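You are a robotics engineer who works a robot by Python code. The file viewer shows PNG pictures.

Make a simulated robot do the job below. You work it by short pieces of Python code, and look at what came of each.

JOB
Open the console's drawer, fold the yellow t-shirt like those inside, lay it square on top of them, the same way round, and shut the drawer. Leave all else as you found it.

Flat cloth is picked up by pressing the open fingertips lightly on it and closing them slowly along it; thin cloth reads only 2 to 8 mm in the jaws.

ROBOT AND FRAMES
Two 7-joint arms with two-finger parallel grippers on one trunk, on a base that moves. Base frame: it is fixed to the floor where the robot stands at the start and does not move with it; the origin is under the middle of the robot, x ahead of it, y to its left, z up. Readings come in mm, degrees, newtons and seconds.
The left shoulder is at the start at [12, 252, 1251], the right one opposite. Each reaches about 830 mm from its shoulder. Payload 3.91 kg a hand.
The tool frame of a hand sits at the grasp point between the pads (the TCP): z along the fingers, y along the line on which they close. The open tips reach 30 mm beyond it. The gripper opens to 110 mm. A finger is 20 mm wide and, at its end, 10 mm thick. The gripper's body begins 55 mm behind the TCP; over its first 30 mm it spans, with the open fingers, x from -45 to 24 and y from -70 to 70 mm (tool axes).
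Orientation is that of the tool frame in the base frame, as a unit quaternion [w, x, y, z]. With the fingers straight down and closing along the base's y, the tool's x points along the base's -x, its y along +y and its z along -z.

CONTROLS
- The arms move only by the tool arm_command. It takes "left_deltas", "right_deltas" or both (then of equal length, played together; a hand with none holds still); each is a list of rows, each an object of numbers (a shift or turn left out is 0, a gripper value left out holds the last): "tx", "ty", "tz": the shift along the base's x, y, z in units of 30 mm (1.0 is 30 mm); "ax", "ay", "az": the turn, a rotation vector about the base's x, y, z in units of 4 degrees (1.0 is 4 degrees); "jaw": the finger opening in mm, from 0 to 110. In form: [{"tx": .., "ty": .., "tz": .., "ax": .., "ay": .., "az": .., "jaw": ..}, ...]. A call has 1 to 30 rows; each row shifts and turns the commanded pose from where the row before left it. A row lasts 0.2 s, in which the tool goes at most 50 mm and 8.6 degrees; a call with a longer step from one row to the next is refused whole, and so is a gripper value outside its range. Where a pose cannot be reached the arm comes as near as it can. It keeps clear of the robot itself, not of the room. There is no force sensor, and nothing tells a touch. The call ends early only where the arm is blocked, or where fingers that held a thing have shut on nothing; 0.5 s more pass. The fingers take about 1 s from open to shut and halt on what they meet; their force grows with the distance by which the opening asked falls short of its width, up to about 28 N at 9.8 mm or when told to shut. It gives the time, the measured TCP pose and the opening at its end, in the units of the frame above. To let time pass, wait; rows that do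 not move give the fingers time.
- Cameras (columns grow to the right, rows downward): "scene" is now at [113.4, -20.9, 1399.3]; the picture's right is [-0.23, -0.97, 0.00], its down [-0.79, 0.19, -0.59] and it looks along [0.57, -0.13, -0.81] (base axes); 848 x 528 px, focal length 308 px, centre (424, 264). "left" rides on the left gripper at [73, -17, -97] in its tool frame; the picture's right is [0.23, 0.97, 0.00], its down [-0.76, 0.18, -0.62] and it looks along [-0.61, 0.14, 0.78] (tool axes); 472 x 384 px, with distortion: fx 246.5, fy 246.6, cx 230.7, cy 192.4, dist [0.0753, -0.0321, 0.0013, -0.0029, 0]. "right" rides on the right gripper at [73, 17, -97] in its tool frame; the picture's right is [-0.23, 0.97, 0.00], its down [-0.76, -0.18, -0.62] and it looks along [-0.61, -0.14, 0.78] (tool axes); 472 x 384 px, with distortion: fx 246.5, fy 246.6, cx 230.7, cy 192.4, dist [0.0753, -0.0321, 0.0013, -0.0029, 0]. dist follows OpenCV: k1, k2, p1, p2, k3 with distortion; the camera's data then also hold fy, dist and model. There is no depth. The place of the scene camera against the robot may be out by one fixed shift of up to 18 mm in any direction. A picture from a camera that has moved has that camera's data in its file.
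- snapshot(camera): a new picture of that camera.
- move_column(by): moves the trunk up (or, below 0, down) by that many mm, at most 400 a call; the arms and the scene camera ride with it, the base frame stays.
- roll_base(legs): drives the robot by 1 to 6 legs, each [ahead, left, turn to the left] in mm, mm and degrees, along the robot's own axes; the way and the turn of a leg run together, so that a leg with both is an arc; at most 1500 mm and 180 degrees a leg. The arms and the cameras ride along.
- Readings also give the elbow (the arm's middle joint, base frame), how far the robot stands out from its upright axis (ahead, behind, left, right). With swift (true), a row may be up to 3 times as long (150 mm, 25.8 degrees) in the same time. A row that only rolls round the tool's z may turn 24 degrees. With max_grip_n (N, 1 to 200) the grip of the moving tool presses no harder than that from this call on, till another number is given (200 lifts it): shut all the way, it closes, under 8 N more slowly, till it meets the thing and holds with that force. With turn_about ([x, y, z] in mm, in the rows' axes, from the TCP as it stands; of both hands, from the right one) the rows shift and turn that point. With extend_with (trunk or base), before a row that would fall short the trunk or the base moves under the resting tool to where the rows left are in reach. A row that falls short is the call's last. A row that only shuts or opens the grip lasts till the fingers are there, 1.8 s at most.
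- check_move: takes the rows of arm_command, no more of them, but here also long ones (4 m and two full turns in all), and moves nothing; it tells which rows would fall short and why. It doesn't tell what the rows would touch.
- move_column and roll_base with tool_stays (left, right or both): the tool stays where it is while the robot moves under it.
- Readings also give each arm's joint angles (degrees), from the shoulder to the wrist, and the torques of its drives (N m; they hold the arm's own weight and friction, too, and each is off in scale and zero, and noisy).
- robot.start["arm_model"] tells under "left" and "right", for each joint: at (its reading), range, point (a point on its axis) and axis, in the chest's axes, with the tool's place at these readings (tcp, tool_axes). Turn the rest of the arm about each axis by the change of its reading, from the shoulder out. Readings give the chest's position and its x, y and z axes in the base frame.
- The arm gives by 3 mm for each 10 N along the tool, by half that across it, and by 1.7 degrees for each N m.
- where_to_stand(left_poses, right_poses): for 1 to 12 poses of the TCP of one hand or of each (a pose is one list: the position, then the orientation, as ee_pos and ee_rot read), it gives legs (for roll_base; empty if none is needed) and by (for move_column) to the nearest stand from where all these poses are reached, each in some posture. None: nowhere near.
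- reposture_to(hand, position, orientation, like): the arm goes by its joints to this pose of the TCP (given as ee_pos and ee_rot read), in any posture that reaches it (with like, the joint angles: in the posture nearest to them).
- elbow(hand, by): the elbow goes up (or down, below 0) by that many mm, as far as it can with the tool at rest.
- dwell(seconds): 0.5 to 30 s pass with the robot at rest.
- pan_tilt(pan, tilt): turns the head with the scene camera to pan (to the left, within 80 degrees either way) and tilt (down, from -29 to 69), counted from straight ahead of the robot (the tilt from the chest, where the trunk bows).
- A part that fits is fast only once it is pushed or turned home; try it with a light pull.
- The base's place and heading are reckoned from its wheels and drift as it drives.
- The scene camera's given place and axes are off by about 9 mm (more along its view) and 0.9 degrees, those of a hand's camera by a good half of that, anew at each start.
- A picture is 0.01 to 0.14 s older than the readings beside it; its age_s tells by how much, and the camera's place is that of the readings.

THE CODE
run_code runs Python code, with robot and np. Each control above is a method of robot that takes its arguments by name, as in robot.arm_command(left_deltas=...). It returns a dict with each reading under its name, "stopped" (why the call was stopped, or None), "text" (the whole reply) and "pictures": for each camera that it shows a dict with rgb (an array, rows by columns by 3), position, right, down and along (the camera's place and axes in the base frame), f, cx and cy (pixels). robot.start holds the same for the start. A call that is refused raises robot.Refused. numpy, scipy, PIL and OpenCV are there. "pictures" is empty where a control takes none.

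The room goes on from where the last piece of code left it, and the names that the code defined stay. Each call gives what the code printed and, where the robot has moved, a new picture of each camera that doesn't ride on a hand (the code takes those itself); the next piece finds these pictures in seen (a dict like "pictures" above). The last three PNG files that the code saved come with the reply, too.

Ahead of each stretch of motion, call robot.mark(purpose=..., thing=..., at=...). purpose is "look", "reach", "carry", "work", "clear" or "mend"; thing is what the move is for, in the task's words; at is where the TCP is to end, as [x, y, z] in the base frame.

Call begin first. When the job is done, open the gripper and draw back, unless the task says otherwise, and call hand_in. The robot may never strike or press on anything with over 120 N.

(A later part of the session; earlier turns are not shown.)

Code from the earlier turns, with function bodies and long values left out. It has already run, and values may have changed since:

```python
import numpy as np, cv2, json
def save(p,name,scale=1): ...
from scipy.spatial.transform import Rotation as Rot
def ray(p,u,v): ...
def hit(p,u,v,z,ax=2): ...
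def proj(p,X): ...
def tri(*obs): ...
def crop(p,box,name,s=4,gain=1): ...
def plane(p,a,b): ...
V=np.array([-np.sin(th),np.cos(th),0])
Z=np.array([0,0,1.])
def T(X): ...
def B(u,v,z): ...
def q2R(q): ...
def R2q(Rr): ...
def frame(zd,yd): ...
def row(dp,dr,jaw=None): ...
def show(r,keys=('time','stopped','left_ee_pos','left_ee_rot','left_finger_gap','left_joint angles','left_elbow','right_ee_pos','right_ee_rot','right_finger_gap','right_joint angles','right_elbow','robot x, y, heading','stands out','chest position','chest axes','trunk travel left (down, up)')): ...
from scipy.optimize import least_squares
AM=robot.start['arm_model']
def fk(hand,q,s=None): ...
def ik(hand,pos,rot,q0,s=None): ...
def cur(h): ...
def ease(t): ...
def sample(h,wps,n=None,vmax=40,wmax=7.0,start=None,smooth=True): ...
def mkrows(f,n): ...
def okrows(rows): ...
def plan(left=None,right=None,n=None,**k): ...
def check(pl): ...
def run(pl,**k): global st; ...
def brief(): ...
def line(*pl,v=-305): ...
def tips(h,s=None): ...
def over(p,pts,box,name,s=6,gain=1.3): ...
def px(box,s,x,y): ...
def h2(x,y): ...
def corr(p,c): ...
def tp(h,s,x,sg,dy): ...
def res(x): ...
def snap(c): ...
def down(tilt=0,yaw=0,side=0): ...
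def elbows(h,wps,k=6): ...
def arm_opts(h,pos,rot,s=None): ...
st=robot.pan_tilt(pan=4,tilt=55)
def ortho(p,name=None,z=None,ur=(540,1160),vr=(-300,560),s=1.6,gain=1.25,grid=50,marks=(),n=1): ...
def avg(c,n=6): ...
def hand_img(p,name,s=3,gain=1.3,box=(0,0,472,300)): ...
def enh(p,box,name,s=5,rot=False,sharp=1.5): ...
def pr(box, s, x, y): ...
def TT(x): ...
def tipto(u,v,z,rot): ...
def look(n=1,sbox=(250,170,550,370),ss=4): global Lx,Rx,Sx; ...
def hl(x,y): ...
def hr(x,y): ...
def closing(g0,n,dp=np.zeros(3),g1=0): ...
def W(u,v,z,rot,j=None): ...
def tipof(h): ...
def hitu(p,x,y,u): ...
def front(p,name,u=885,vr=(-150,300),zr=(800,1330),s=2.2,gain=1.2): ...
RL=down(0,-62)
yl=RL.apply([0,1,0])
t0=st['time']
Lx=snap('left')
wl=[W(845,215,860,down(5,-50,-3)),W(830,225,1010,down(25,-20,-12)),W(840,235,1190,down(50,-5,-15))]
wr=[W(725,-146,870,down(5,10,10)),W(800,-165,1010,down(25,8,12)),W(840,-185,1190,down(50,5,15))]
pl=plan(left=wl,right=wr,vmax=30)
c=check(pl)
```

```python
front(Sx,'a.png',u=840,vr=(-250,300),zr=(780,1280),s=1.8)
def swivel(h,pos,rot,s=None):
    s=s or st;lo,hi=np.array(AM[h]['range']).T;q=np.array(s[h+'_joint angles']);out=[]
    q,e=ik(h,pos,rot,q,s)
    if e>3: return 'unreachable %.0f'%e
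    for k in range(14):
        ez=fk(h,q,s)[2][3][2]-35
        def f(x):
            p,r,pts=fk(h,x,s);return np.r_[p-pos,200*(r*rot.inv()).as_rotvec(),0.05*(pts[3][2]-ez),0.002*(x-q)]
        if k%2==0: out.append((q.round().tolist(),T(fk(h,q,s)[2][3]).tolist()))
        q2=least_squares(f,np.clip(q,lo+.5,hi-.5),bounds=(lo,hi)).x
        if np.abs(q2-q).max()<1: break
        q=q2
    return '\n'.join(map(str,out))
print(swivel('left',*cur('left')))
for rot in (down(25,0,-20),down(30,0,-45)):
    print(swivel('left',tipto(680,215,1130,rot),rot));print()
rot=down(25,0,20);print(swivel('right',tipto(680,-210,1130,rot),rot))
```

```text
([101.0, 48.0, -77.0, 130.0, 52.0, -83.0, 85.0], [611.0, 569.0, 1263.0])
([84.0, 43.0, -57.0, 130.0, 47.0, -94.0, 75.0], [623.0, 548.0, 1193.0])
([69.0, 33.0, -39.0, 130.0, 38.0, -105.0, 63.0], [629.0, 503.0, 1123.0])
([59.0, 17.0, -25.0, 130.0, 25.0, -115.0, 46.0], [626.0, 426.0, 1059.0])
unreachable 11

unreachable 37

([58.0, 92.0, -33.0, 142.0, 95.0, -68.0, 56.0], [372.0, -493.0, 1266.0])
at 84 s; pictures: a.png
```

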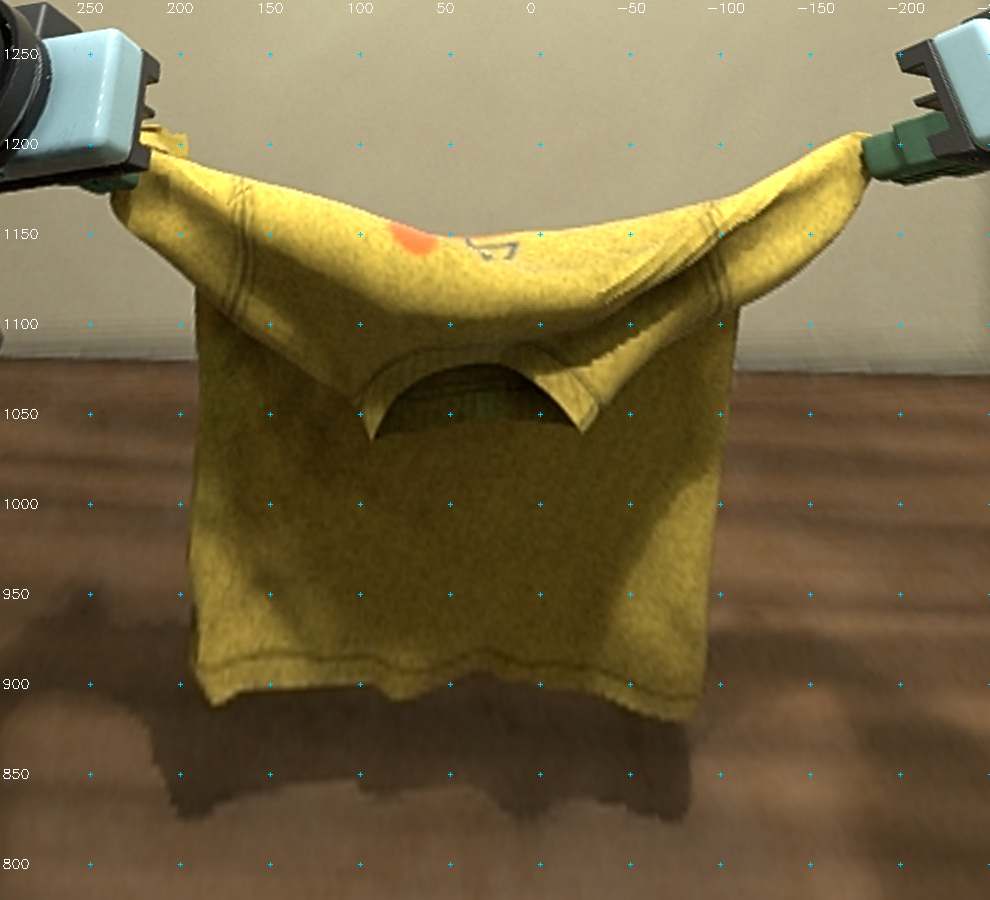

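```python
robot.mark(purpose='work',thing="yellow t-shirt (lay it flat, face down)",at=list(B(510,241,1205)))
st=robot.elbow(hand='left',by=-150);brief()
if T(st['left_elbow'])[1]<520:
    st=robot.roll_base(legs=[[-305,0,0]]);brief()
    look(sbox=(230,20,680,400),ss=3)
```

```text
t 85.7 stopped None chest [ 340.   93. 1254.] base [320.1, 165.2, 11.9]
left [ 816.2  241.  1204.2] z [ 0.76 -0.17 -0.62] y [ 0.05  0.98 -0.19] gap 2.9 elb [ 628.  495. 1113.] q [67.4, 30.8, -37.2, 130.4, 36.8, -105.9, 61.2] tq [15.67, 0.95, 6.2, 3.09, -0.4, 0.57, -0.04]
right [ 817.3 -190.  1208.2] z [ 0.76  0.17 -0.62] y [-0.06  0.98  0.2 ] gap 1.9 elb [ 529. -424. 1141.] q [60.5, 53.9, -25.8, 128.9, 54.3, -88.1, 51.6] tq [12.36, 7.48, 5.93, 0.68, -0.76, 0.56, 0.3]
t 88.6 stopped None chest [  34.   95. 1254.] base [20.3, 99.2, 11.9]
left [ 510.1  242.6 1203.6] z [ 0.76 -0.17 -0.62] y [ 0.06  0.98 -0.19] gap 2.9 elb [ 321.  497. 1113.] q [67.4, 30.8, -37.3, 130.4, 36.9, -105.8, 61.3] tq [15.3, 0.13, 6.82, 3.16, -0.35, 0.45, -0.1]
right [ 510.7 -188.3 1207.5] z [ 0.76  0.17 -0.62] y [-0.06  0.98  0.2 ] gap 1.9 elb [ 221. -421. 1141.] q [60.4, 53.9, -25.8, 128.9, 54.3, -88.1, 51.6] tq [12.66, 7.84, 5.95, 0.22, -0.62, 0.5, 0.22]
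at 90 s; pictures: scene, hands.png, scene.png
```

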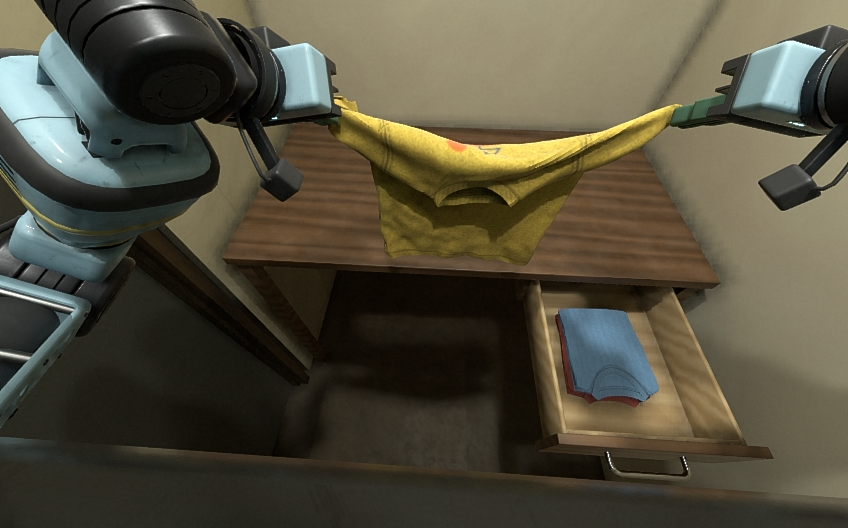

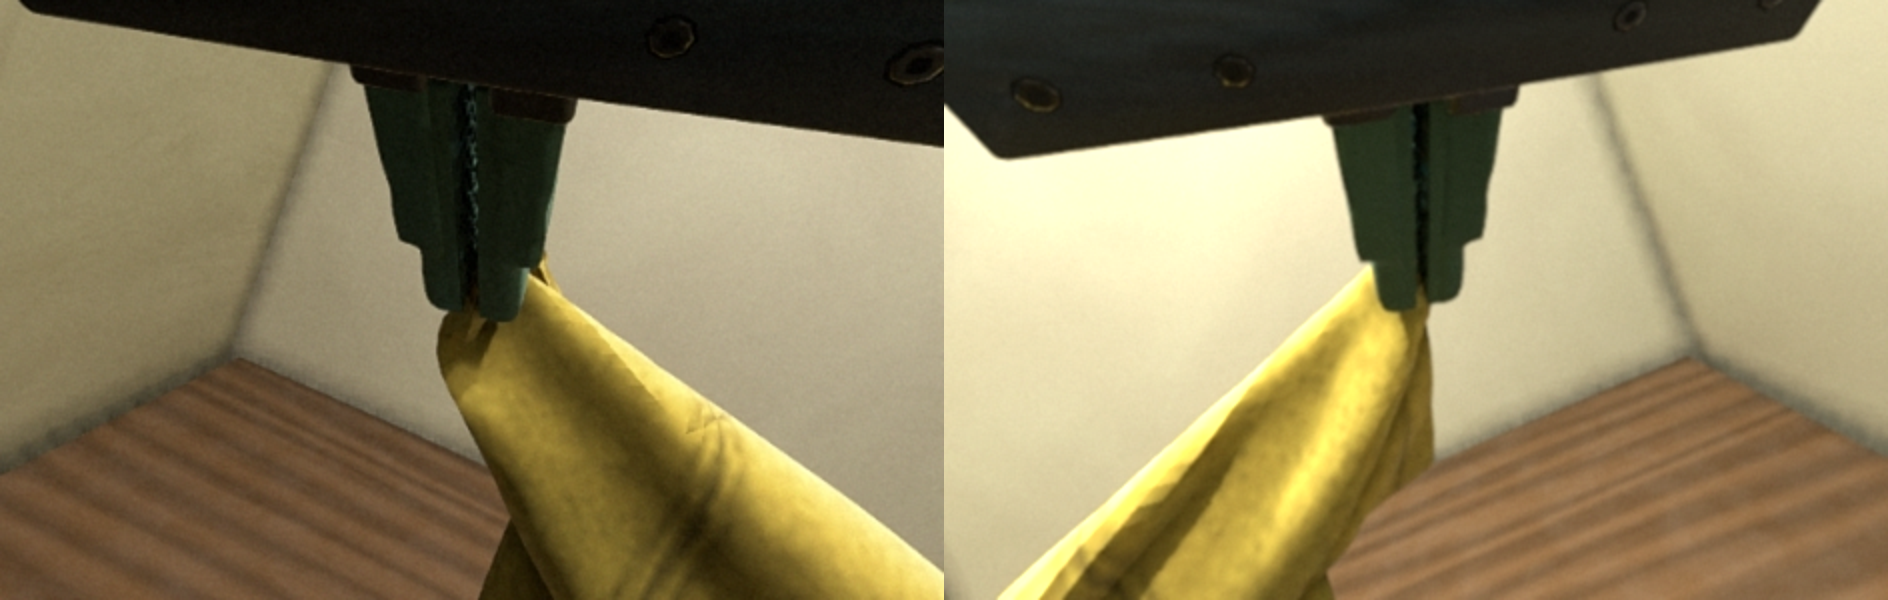

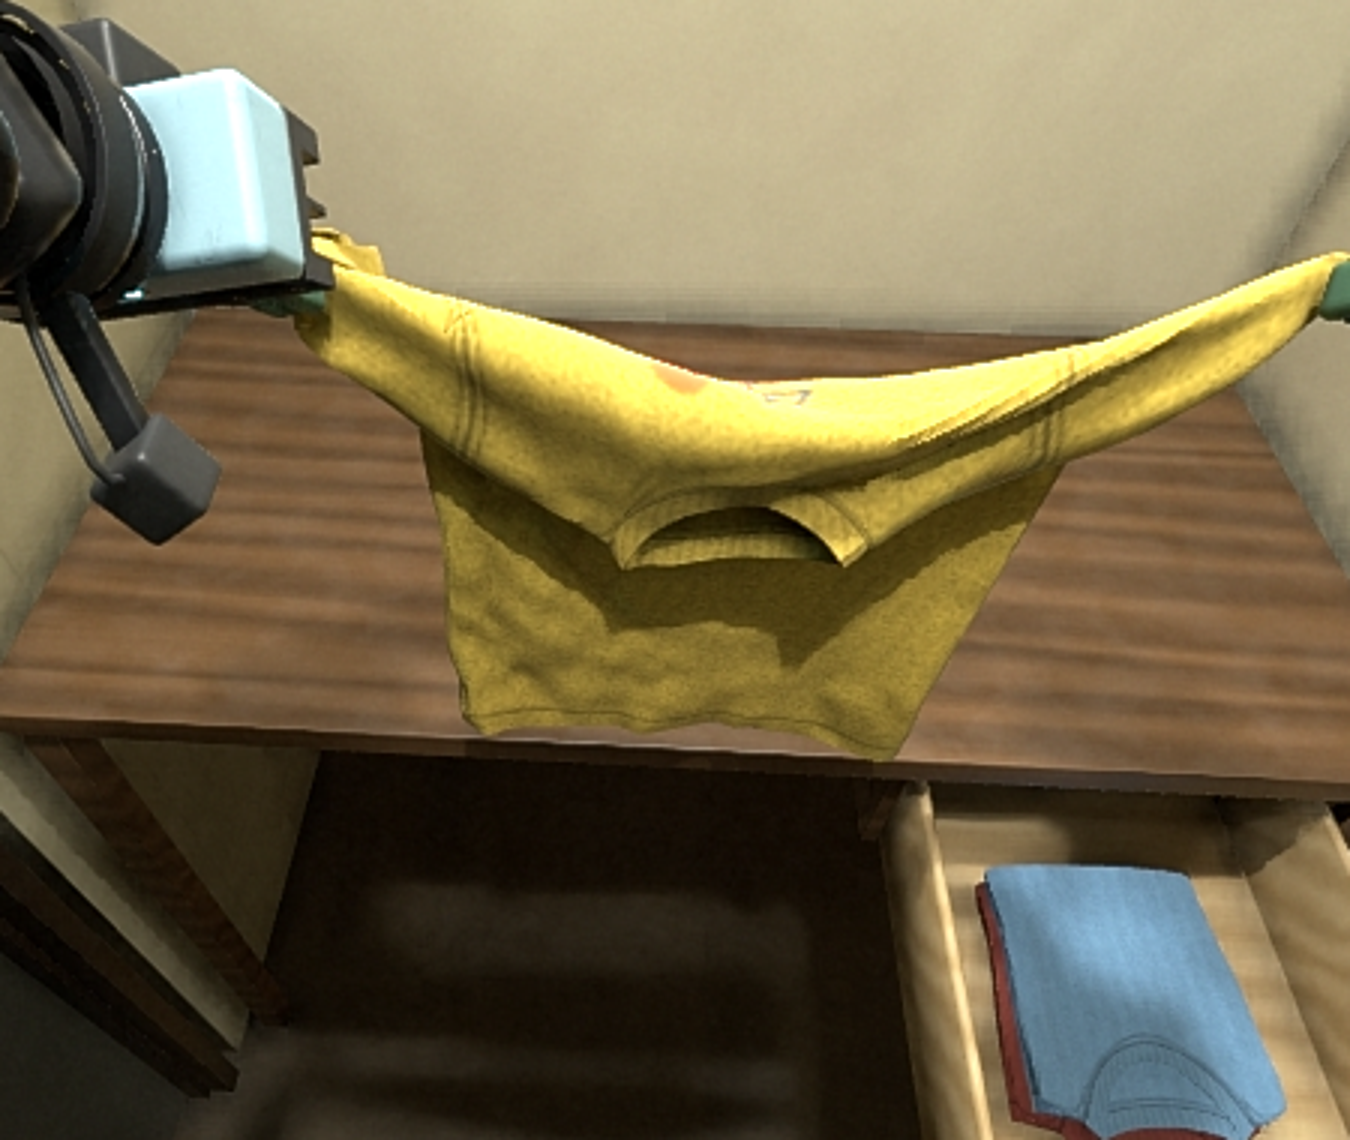

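```python
S12=Sx
wl=[W(520,242,1070,down(42,-5,-15)),W(545,245,985,down(38,-5,-15)),W(615,246,915,down(35,-5,-15))]
wr=[W(520,-180,1070,down(42,5,15)),W(545,-179,985,down(38,5,15)),W(617,-178,915,down(35,5,15))]
pl=plan(left=wl,right=wr,vmax=26);c=check(pl);print(c);elbows('left',wl,3);elbows('right',wr,3)
robot.mark(purpose='work',thing="yellow t-shirt (lay it flat, face down)",at=list(wl[-1][0]))
if c[1].startswith('every'): run(pl);brief()
look(sbox=(230,120,680,420),ss=3)
```

```text
(13, 'every row is in reach')
   left [ 510.  243. 1204.] [  67.   31.  -37.  130.   37. -106.   61.] 0.0 elb [ 322.  497. 1113.]
   left [ 500.  247. 1104.] [ 54.  36. -40. 131.  34. -97.  61.] 0.0 elb [ 275.  521. 1066.]
   left [ 526.  251. 1008.] [ 46.  37. -44. 121.  31. -83.  56.] 0.0 elb [ 245.  525. 1040.]
   left [598. 252. 939.] [ 49.  31. -46.  98.  32. -70.  47.] 0.0 elb [ 263.  495. 1033.]
   right [ 511. -188. 1208.] [ 60.  54. -26. 129.  54. -88.  52.] 0.0 elb [ 222. -421. 1141.]
   right [ 500. -186. 1106.] [ 47.  57. -28. 130.  50. -79.  51.] 0.0 elb [ 183. -430. 1111.]
   right [ 526. -185. 1009.] [ 41.  52. -34. 119.  45. -70.  45.] 0.0 elb [ 177. -413. 1078.]
   right [ 600. -184.  939.] [ 46.  42. -40.  96.  45. -63.  33.] 0.0 elb [ 219. -367. 1054.]
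t 94.2 stopped None chest [  33.   95. 1254.] base [20.2, 99.1, 11.9]
left [597.  251.5 939.5] z [ 0.58 -0.21 -0.79] y [ 0.07  0.98 -0.21] gap 2.9 elb [ 264.  497. 1036.] q [49.4, 31.3, -47.3, 98.6, 32.4, -69.9, 47.7] tq [15.55, 1.77, 7.63, 6.88, -0.19, 0.47, 0.0]
right [ 599.  -184.2  939.5] z [ 0.57  0.21 -0.79] y [-0.07  0.98  0.21] gap 1.9 elb [ 219. -365. 1052.] q [45.7, 41.3, -38.9, 95.7, 44.9, -63.6, 32.7] tq [14.46, 8.62, 6.32, 4.36, -0.41, 0.55, 0.26]
at 95 s; pictures: scene, hands.png, scene.png
```

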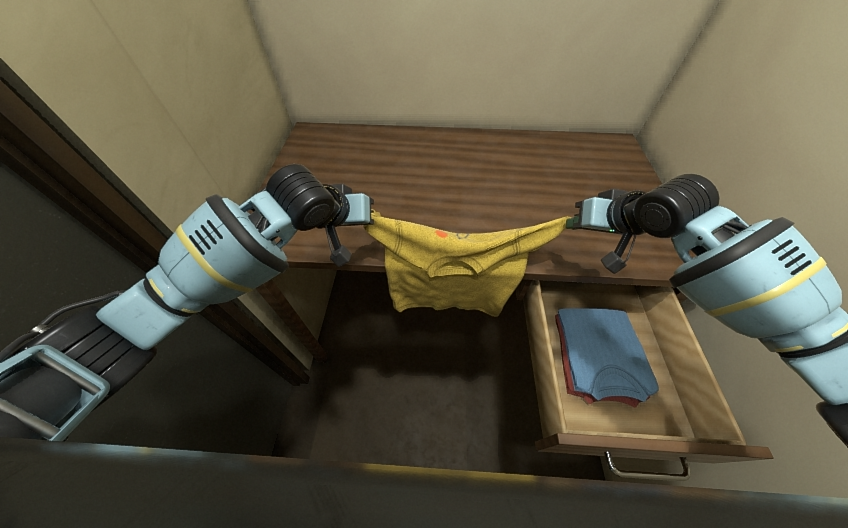

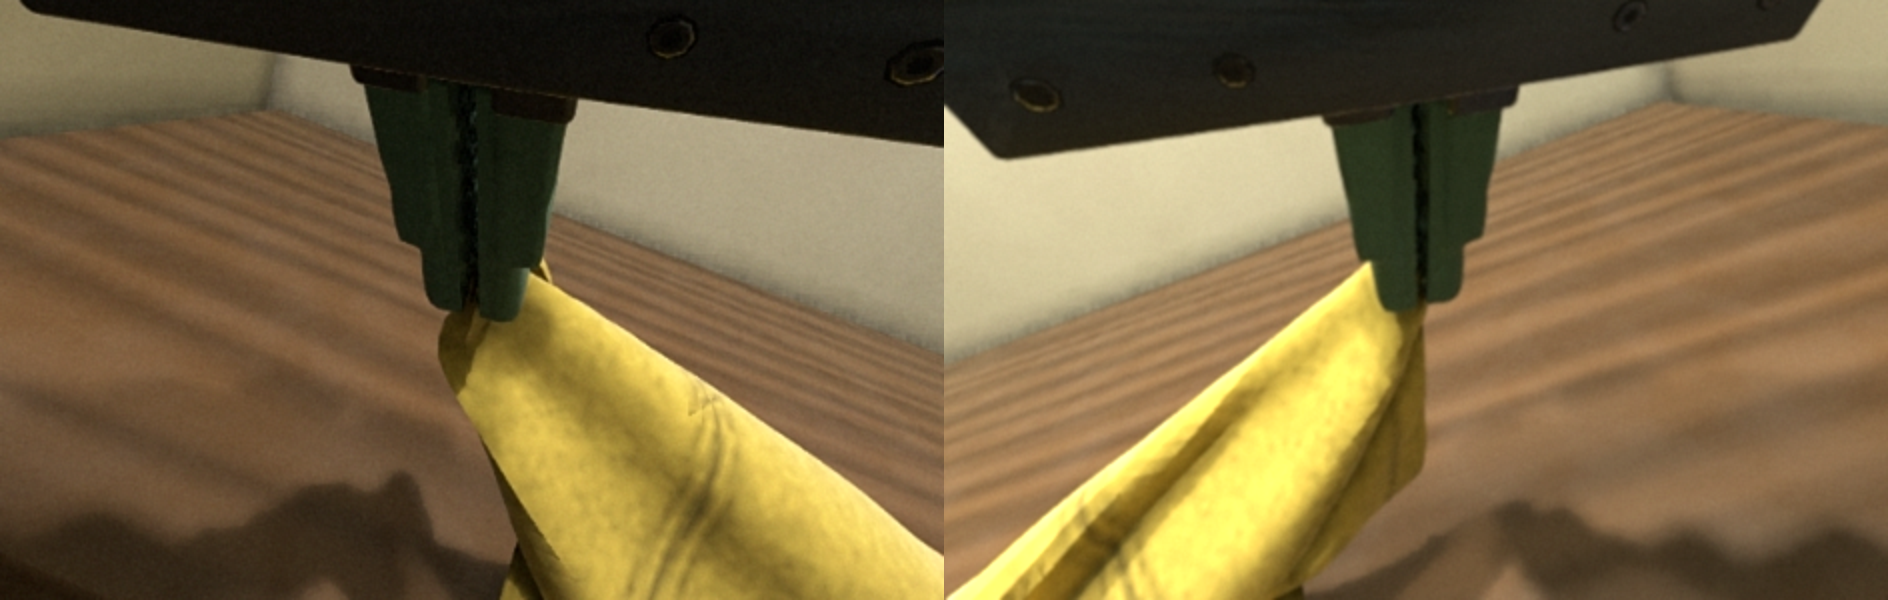

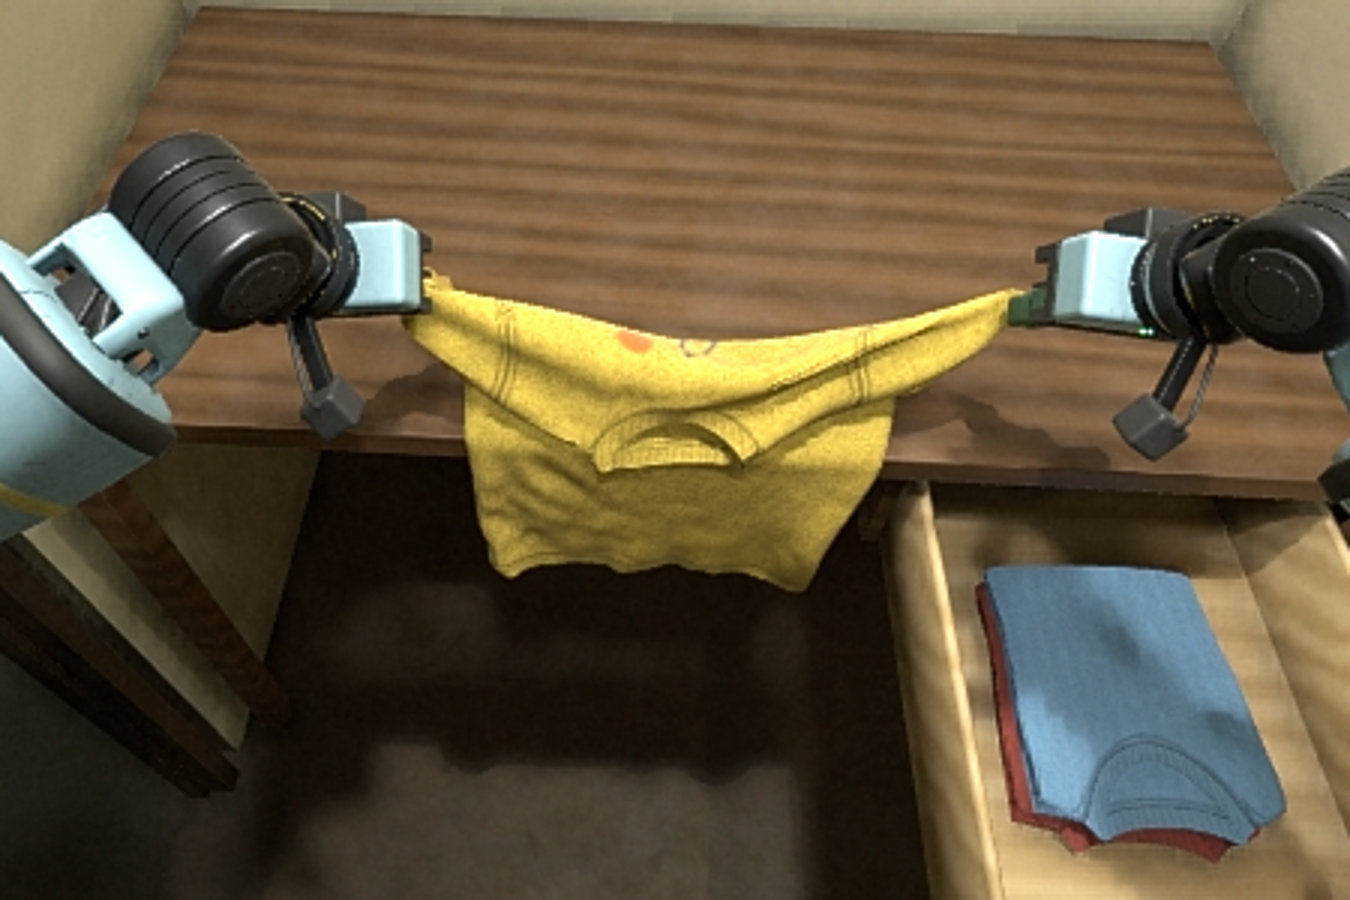

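```python
S13=Sx
robot.mark(purpose='work',thing="yellow t-shirt (lay it flat, face down)",at=list(B(890,251,940)))
st=robot.roll_base(legs=[[290,0,0]]);brief()
look(sbox=(260,170,680,430),ss=3)
ortho(Sx,'a.png',z=808,ur=(540,1050),vr=(-250,320),s=2)
```

```text
t 97.3 stopped None chest [ 325.   91. 1254.] base [305.8, 156.8, 11.7]
left [888.8 247.8 939. ] z [ 0.57 -0.21 -0.79] y [ 0.07  0.98 -0.21] gap 2.9 elb [ 555.  494. 1036.] q [49.3, 31.3, -47.3, 98.7, 32.4, -69.9, 47.8] tq [16.58, 1.49, 7.58, 7.03, -0.02, 0.52, -0.14]
right [ 890.3 -188.6  939.1] z [ 0.57  0.21 -0.79] y [-0.07  0.98  0.21] gap 1.9 elb [ 509. -370. 1052.] q [45.6, 41.3, -38.8, 95.8, 44.9, -63.6, 32.7] tq [15.6, 7.96, 6.69, 4.03, -0.19, 0.5, 0.23]
at 99 s; pictures: scene, hands.png, scene.png, a.png
```

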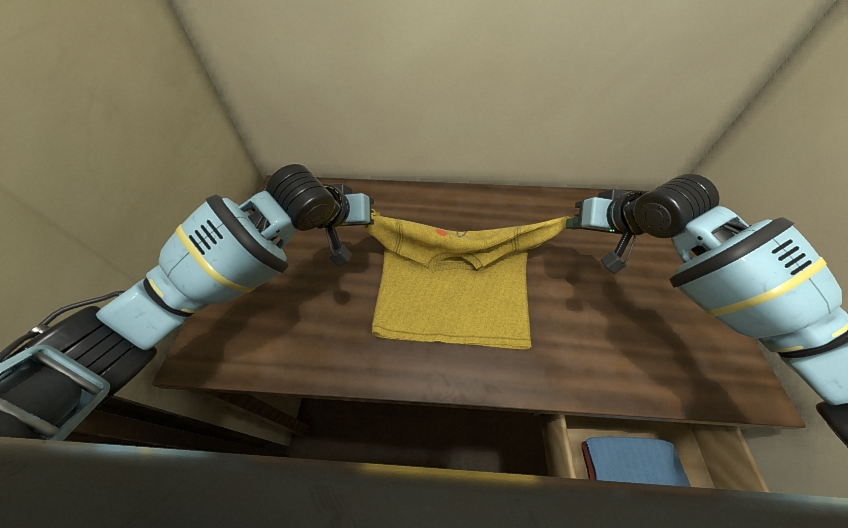

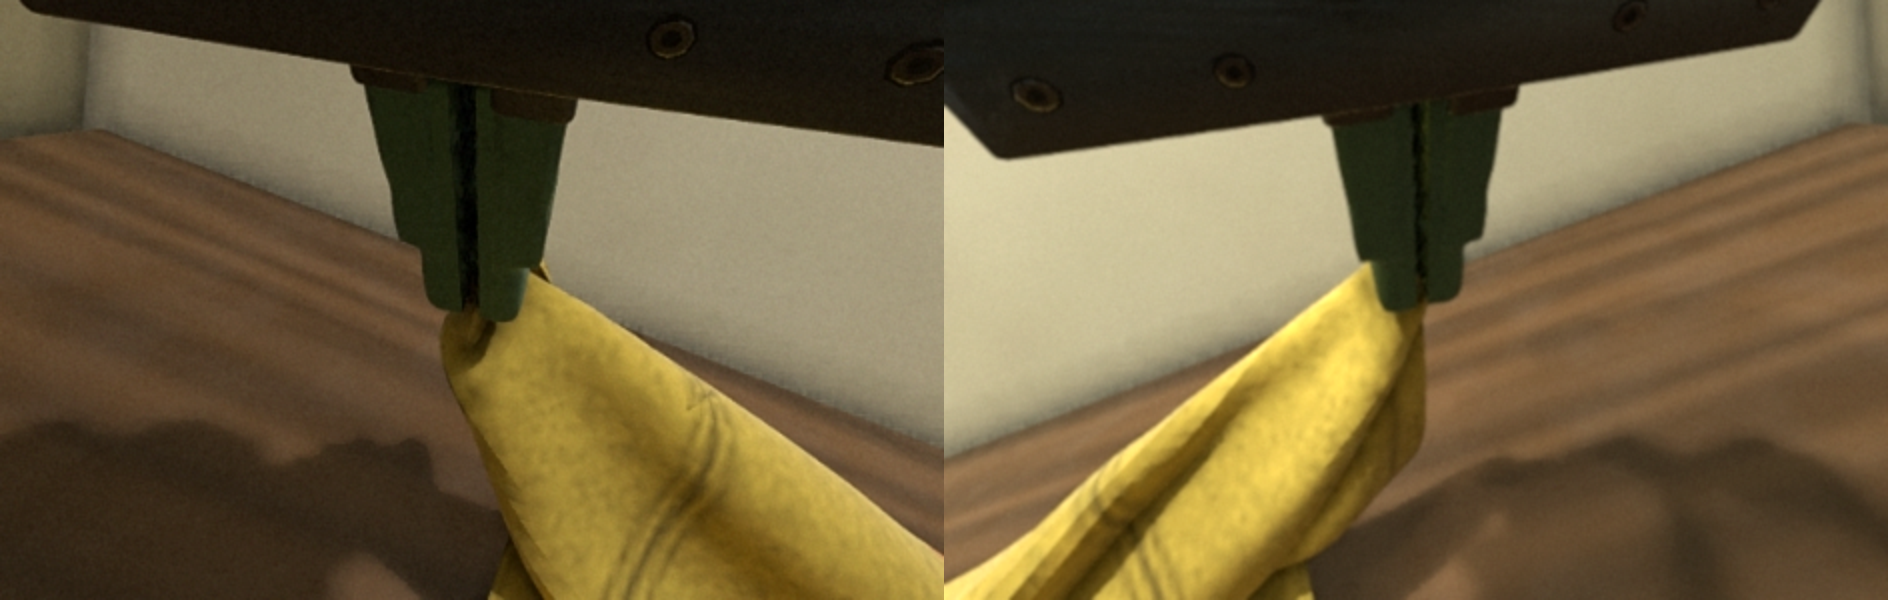

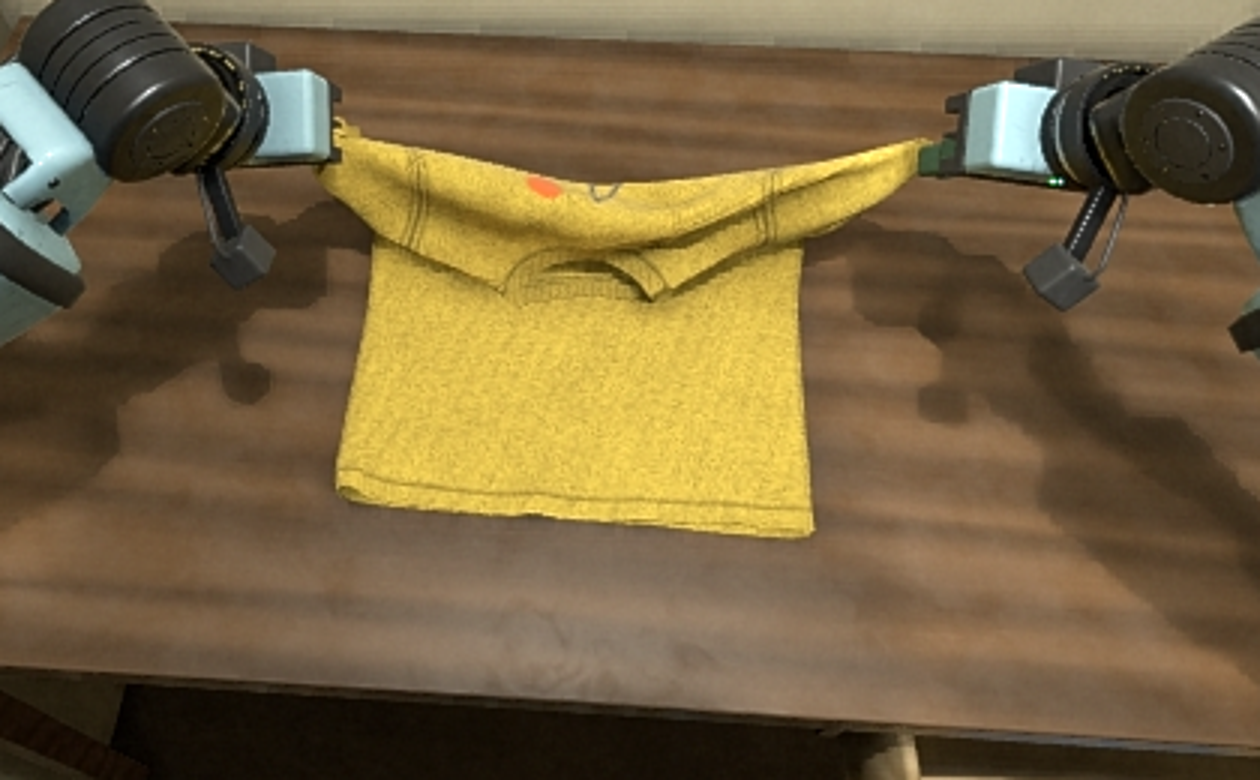

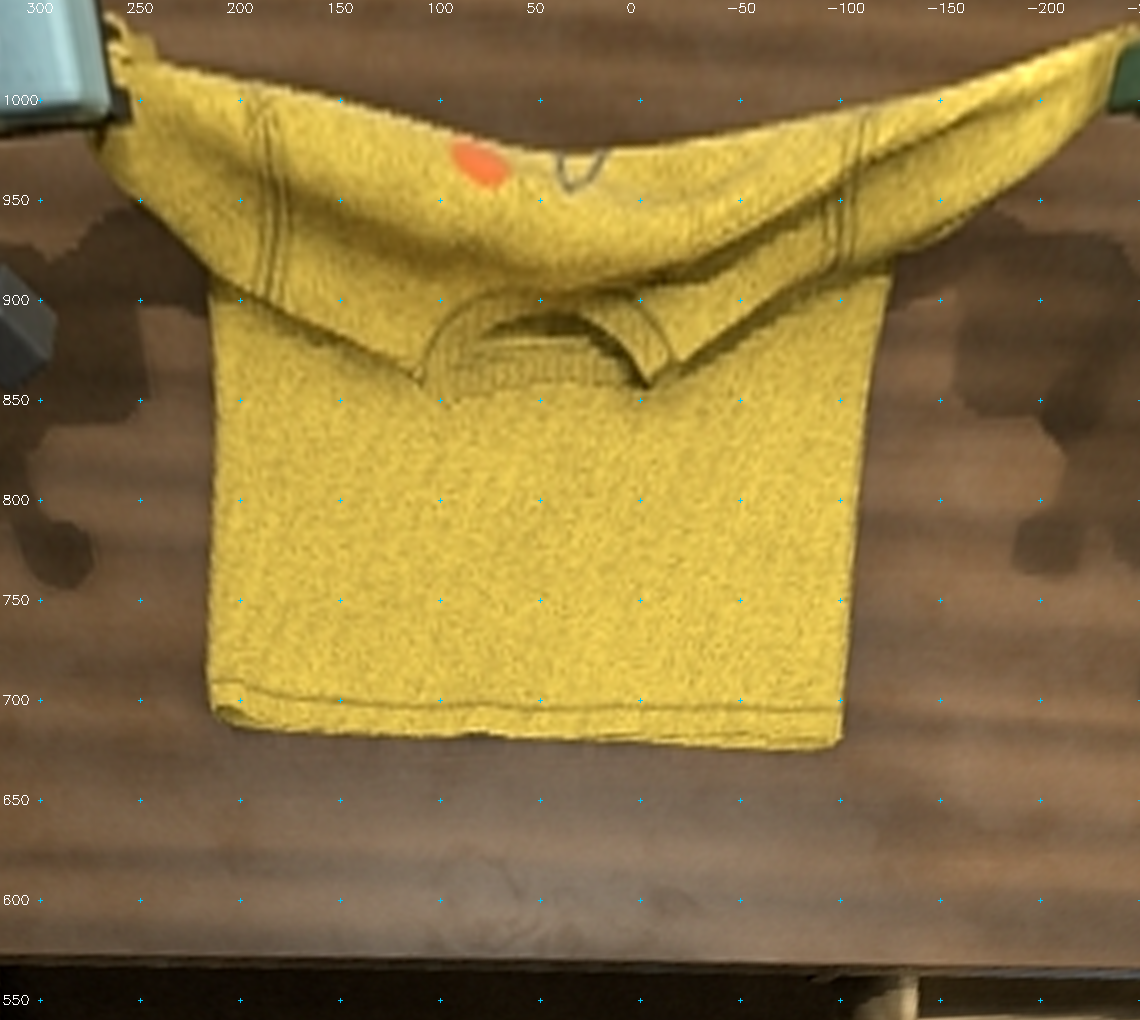

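```python
wl=[W(940,244,865,down(33,-5,-15)),W(957,246,819,down(30,-5,-15))]
wr=[W(940,-182,865,down(33,5,15)),W(955,-184,819,down(30,5,15))]
pl=plan(left=wl,right=wr,vmax=18);c=check(pl);print(c)
robot.mark(purpose='work',thing="yellow t-shirt (lay it flat, face down)",at=list(wl[-1][0]))
if c[1].startswith('every'): run(pl);brief()
look(sbox=(260,170,680,430),ss=3)
ortho(Sx,'a.png',z=812,ur=(640,1100),vr=(-250,320),s=2.2)
```

```text
(7, 'every row is in reach')
t 104.9 stopped None chest [ 325.   91. 1254.] base [306.1, 156.9, 11.7]
left [941.4 252.7 844.2] z [ 0.5  -0.22 -0.84] y [ 0.07  0.97 -0.21] gap 2.9 elb [ 578.  445. 1030.] q [52.0, 22.4, -49.2, 70.3, 37.9, -56.3, 34.0] tq [17.77, 0.77, 6.66, 7.6, 0.19, 0.6, -0.13]
right [ 939.2 -190.   844.5] z [ 0.51  0.22 -0.83] y [-0.08  0.97  0.21] gap 1.9 elb [ 548. -314. 1038.] q [50.1, 30.0, -42.3, 67.6, 48.9, -54.0, 17.3] tq [17.39, 6.42, 5.27, 5.18, -0.14, 0.38, 0.23]
at 105 s; pictures: scene, hands.png, scene.png, a.png
```

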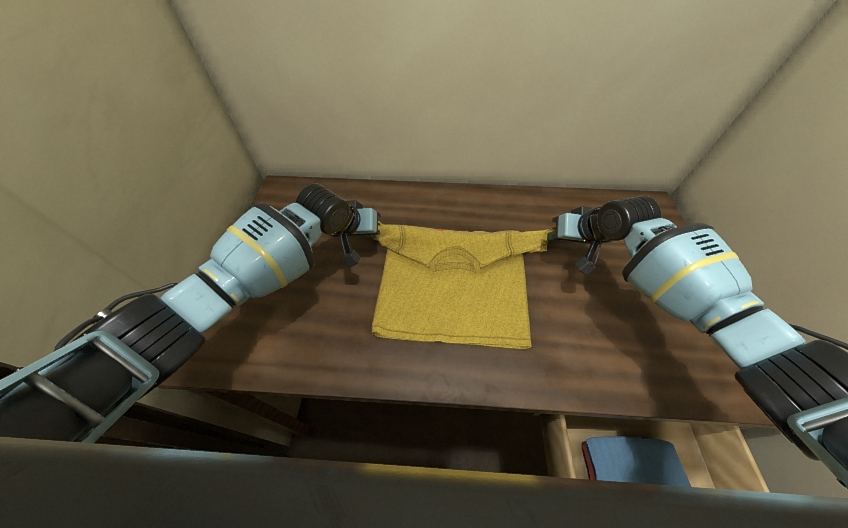

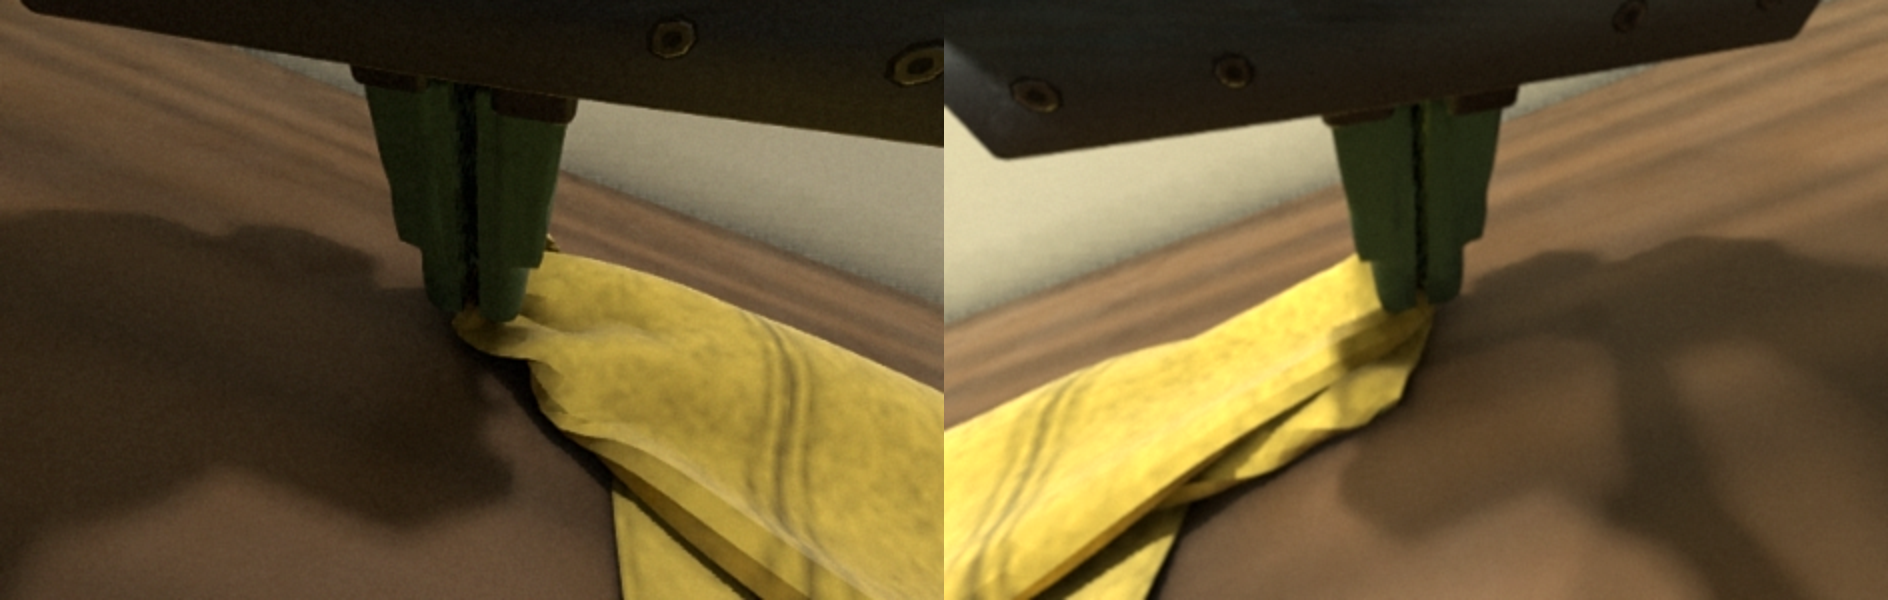

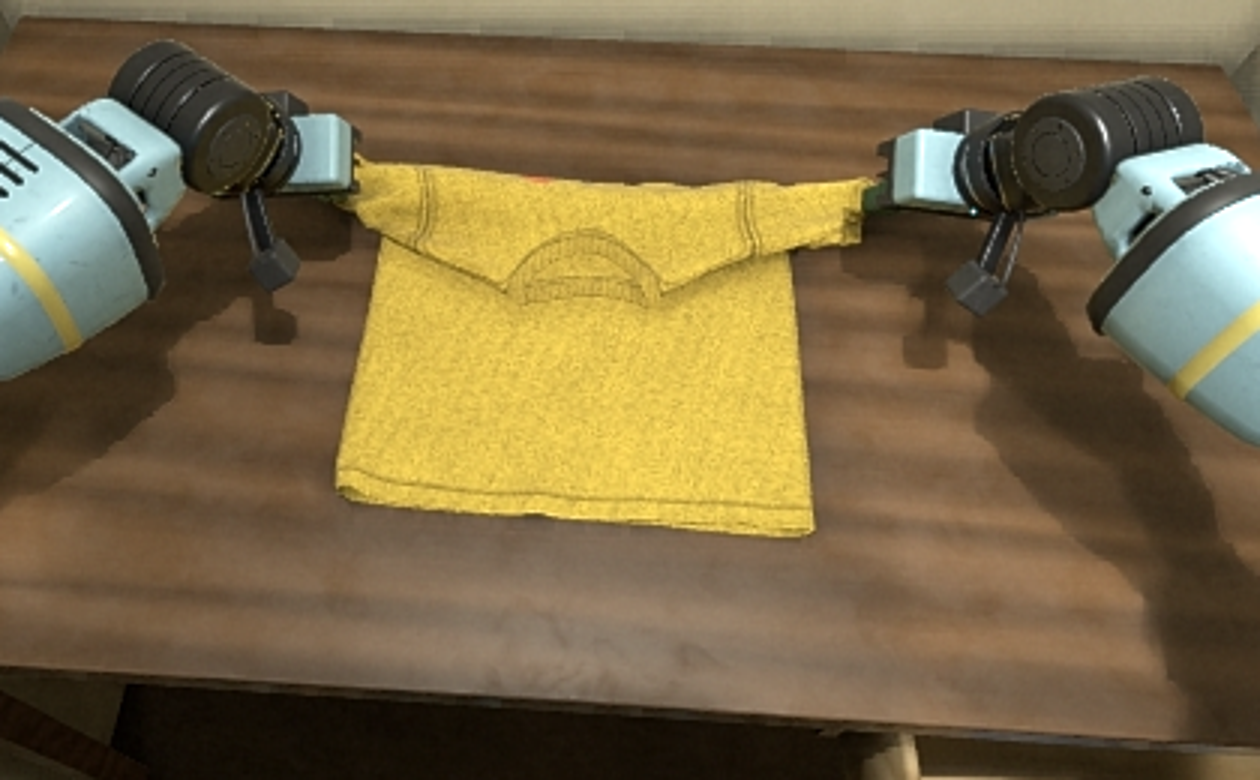

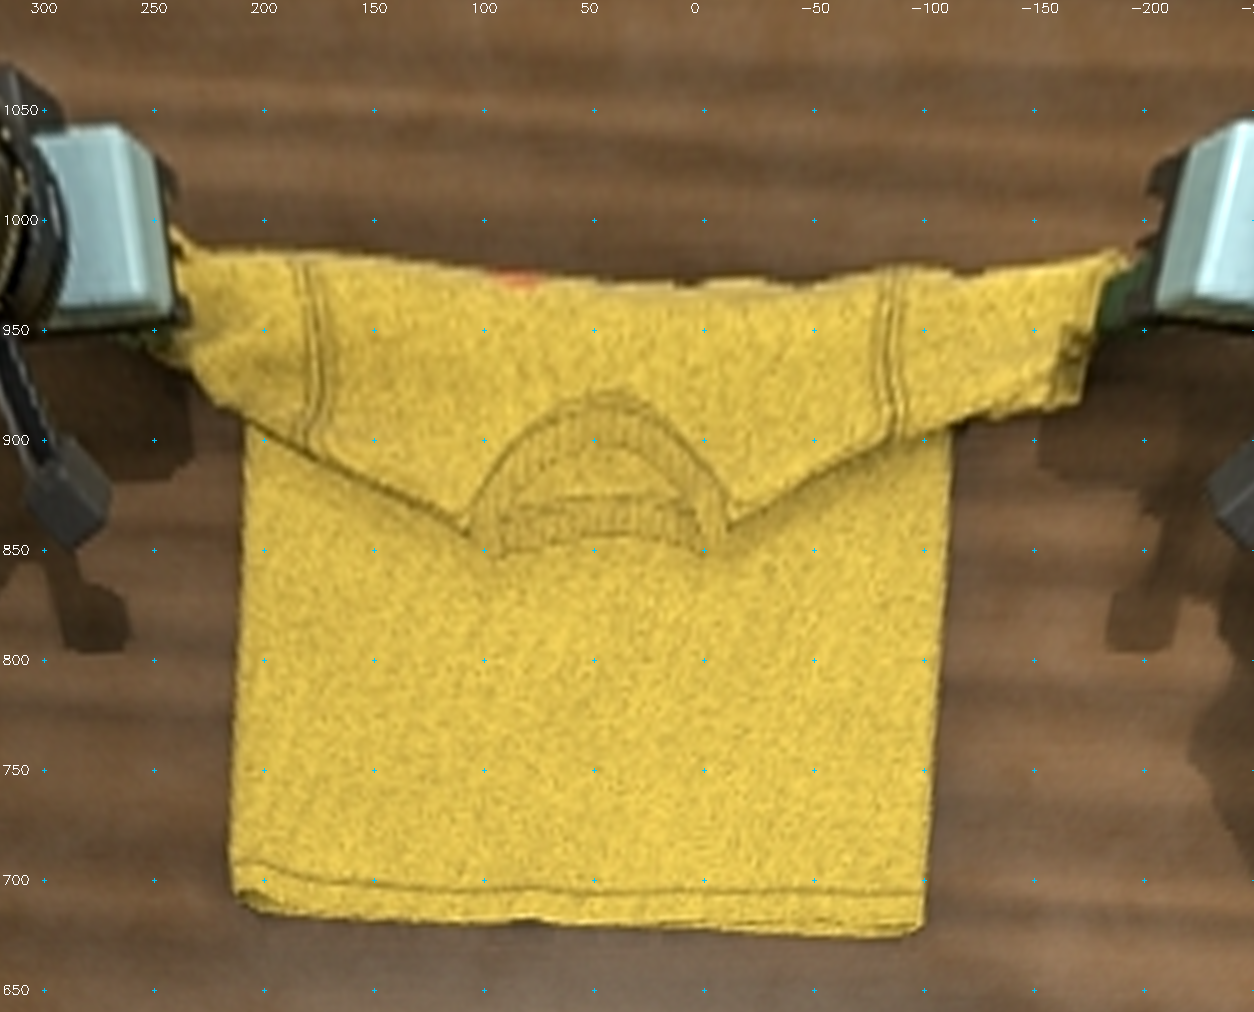

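```python
robot.mark(purpose='clear',thing="yellow t-shirt's sleeves",at=list(tipto(950,250,860,down(30,-5,-15))))
I=Rot.identity()
run({'left_deltas':[row(1*V+1*Z,I,14),row(2*V+2*Z,I,26),row(2*V+3*Z,I,30)],'right_deltas':[row(-1*V+1*Z,I,14),row(-2*V+2*Z,I,26),row(-2*V+3*Z,I,30)]})
RLf=down(20,-90);RRf=down(20,90)
wl=[W(945,255,865,down(28,-15,-12),30),W(865,175,875,RLf,34)];wr=[W(945,-192,865,down(28,15,12),30),W(865,-85,875,RRf,34)]
pl=plan(left=wl,right=wr);c=check(pl);print(c);elbows('left',wl,3);elbows('right',wr,3)
robot.mark(purpose='reach',thing="yellow t-shirt's shoulders",at=list(wl[-1][0]))
if c[1].startswith('every'): run(pl);brief()
look(sbox=(260,170,680,430),ss=3)
```

```text
(15, 'every row is in reach')
   left [942. 258. 850.] [ 52.  23. -49.  71.  38. -57.  34.] 0.0 elb [ 578.  449. 1032.]
   left [914. 258. 897.] [ 58.  29. -56.  82.  44. -69.  13.] 0.0 elb [ 590.  477. 1063.]
   left [885. 230. 902.] [ 63.  28. -66.  87.  45. -75.  -8.] 0.0 elb [ 605.  473. 1080.]
   left [855. 175. 903.] [ 69.  22. -76.  88.  44. -82. -25.] 0.0 elb [ 628.  438. 1094.]
   right [ 940. -196.  851.] [ 51.  31. -42.  68.  50. -55.  17.] 0.0 elb [ 548. -317. 1041.]
   right [ 915. -189.  897.] [ 56.  36. -49.  79.  51. -66.  -2.] 0.0 elb [ 553. -344. 1069.]
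   right [ 887. -153.  902.] [ 60.  37. -58.  86.  49. -72. -20.] 0.0 elb [ 563. -344. 1081.]
   right [855. -85. 903.] [ 64.  32. -69.  92.  44. -80. -35.] 0.0 elb [ 586. -317. 1087.]
t 109.6 stopped None chest [ 325.   91. 1254.] base [306.1, 156.9, 11.7]
left [854.  174.3 903.5] z [ 0.34 -0.   -0.94] y [ 0.94 -0.    0.34] gap 33.4 elb [ 627.  437. 1093.] q [68.8, 22.3, -75.6, 88.3, 43.8, -81.8, -25.6] tq [17.9, -0.91, 8.09, 5.69, -0.02, 0.12, -0.12]
right [854.7 -85.2 903.7] z [ 0.34  0.   -0.94] y [-0.94  0.   -0.34] gap 33.4 elb [ 586. -318. 1088.] q [64.4, 32.0, -69.0, 92.6, 44.5, -79.6, -34.8] tq [17.37, 3.6, 6.43, 2.86, -0.42, 0.21, 0.1]
at 110 s; pictures: scene, hands.png, scene.png
```

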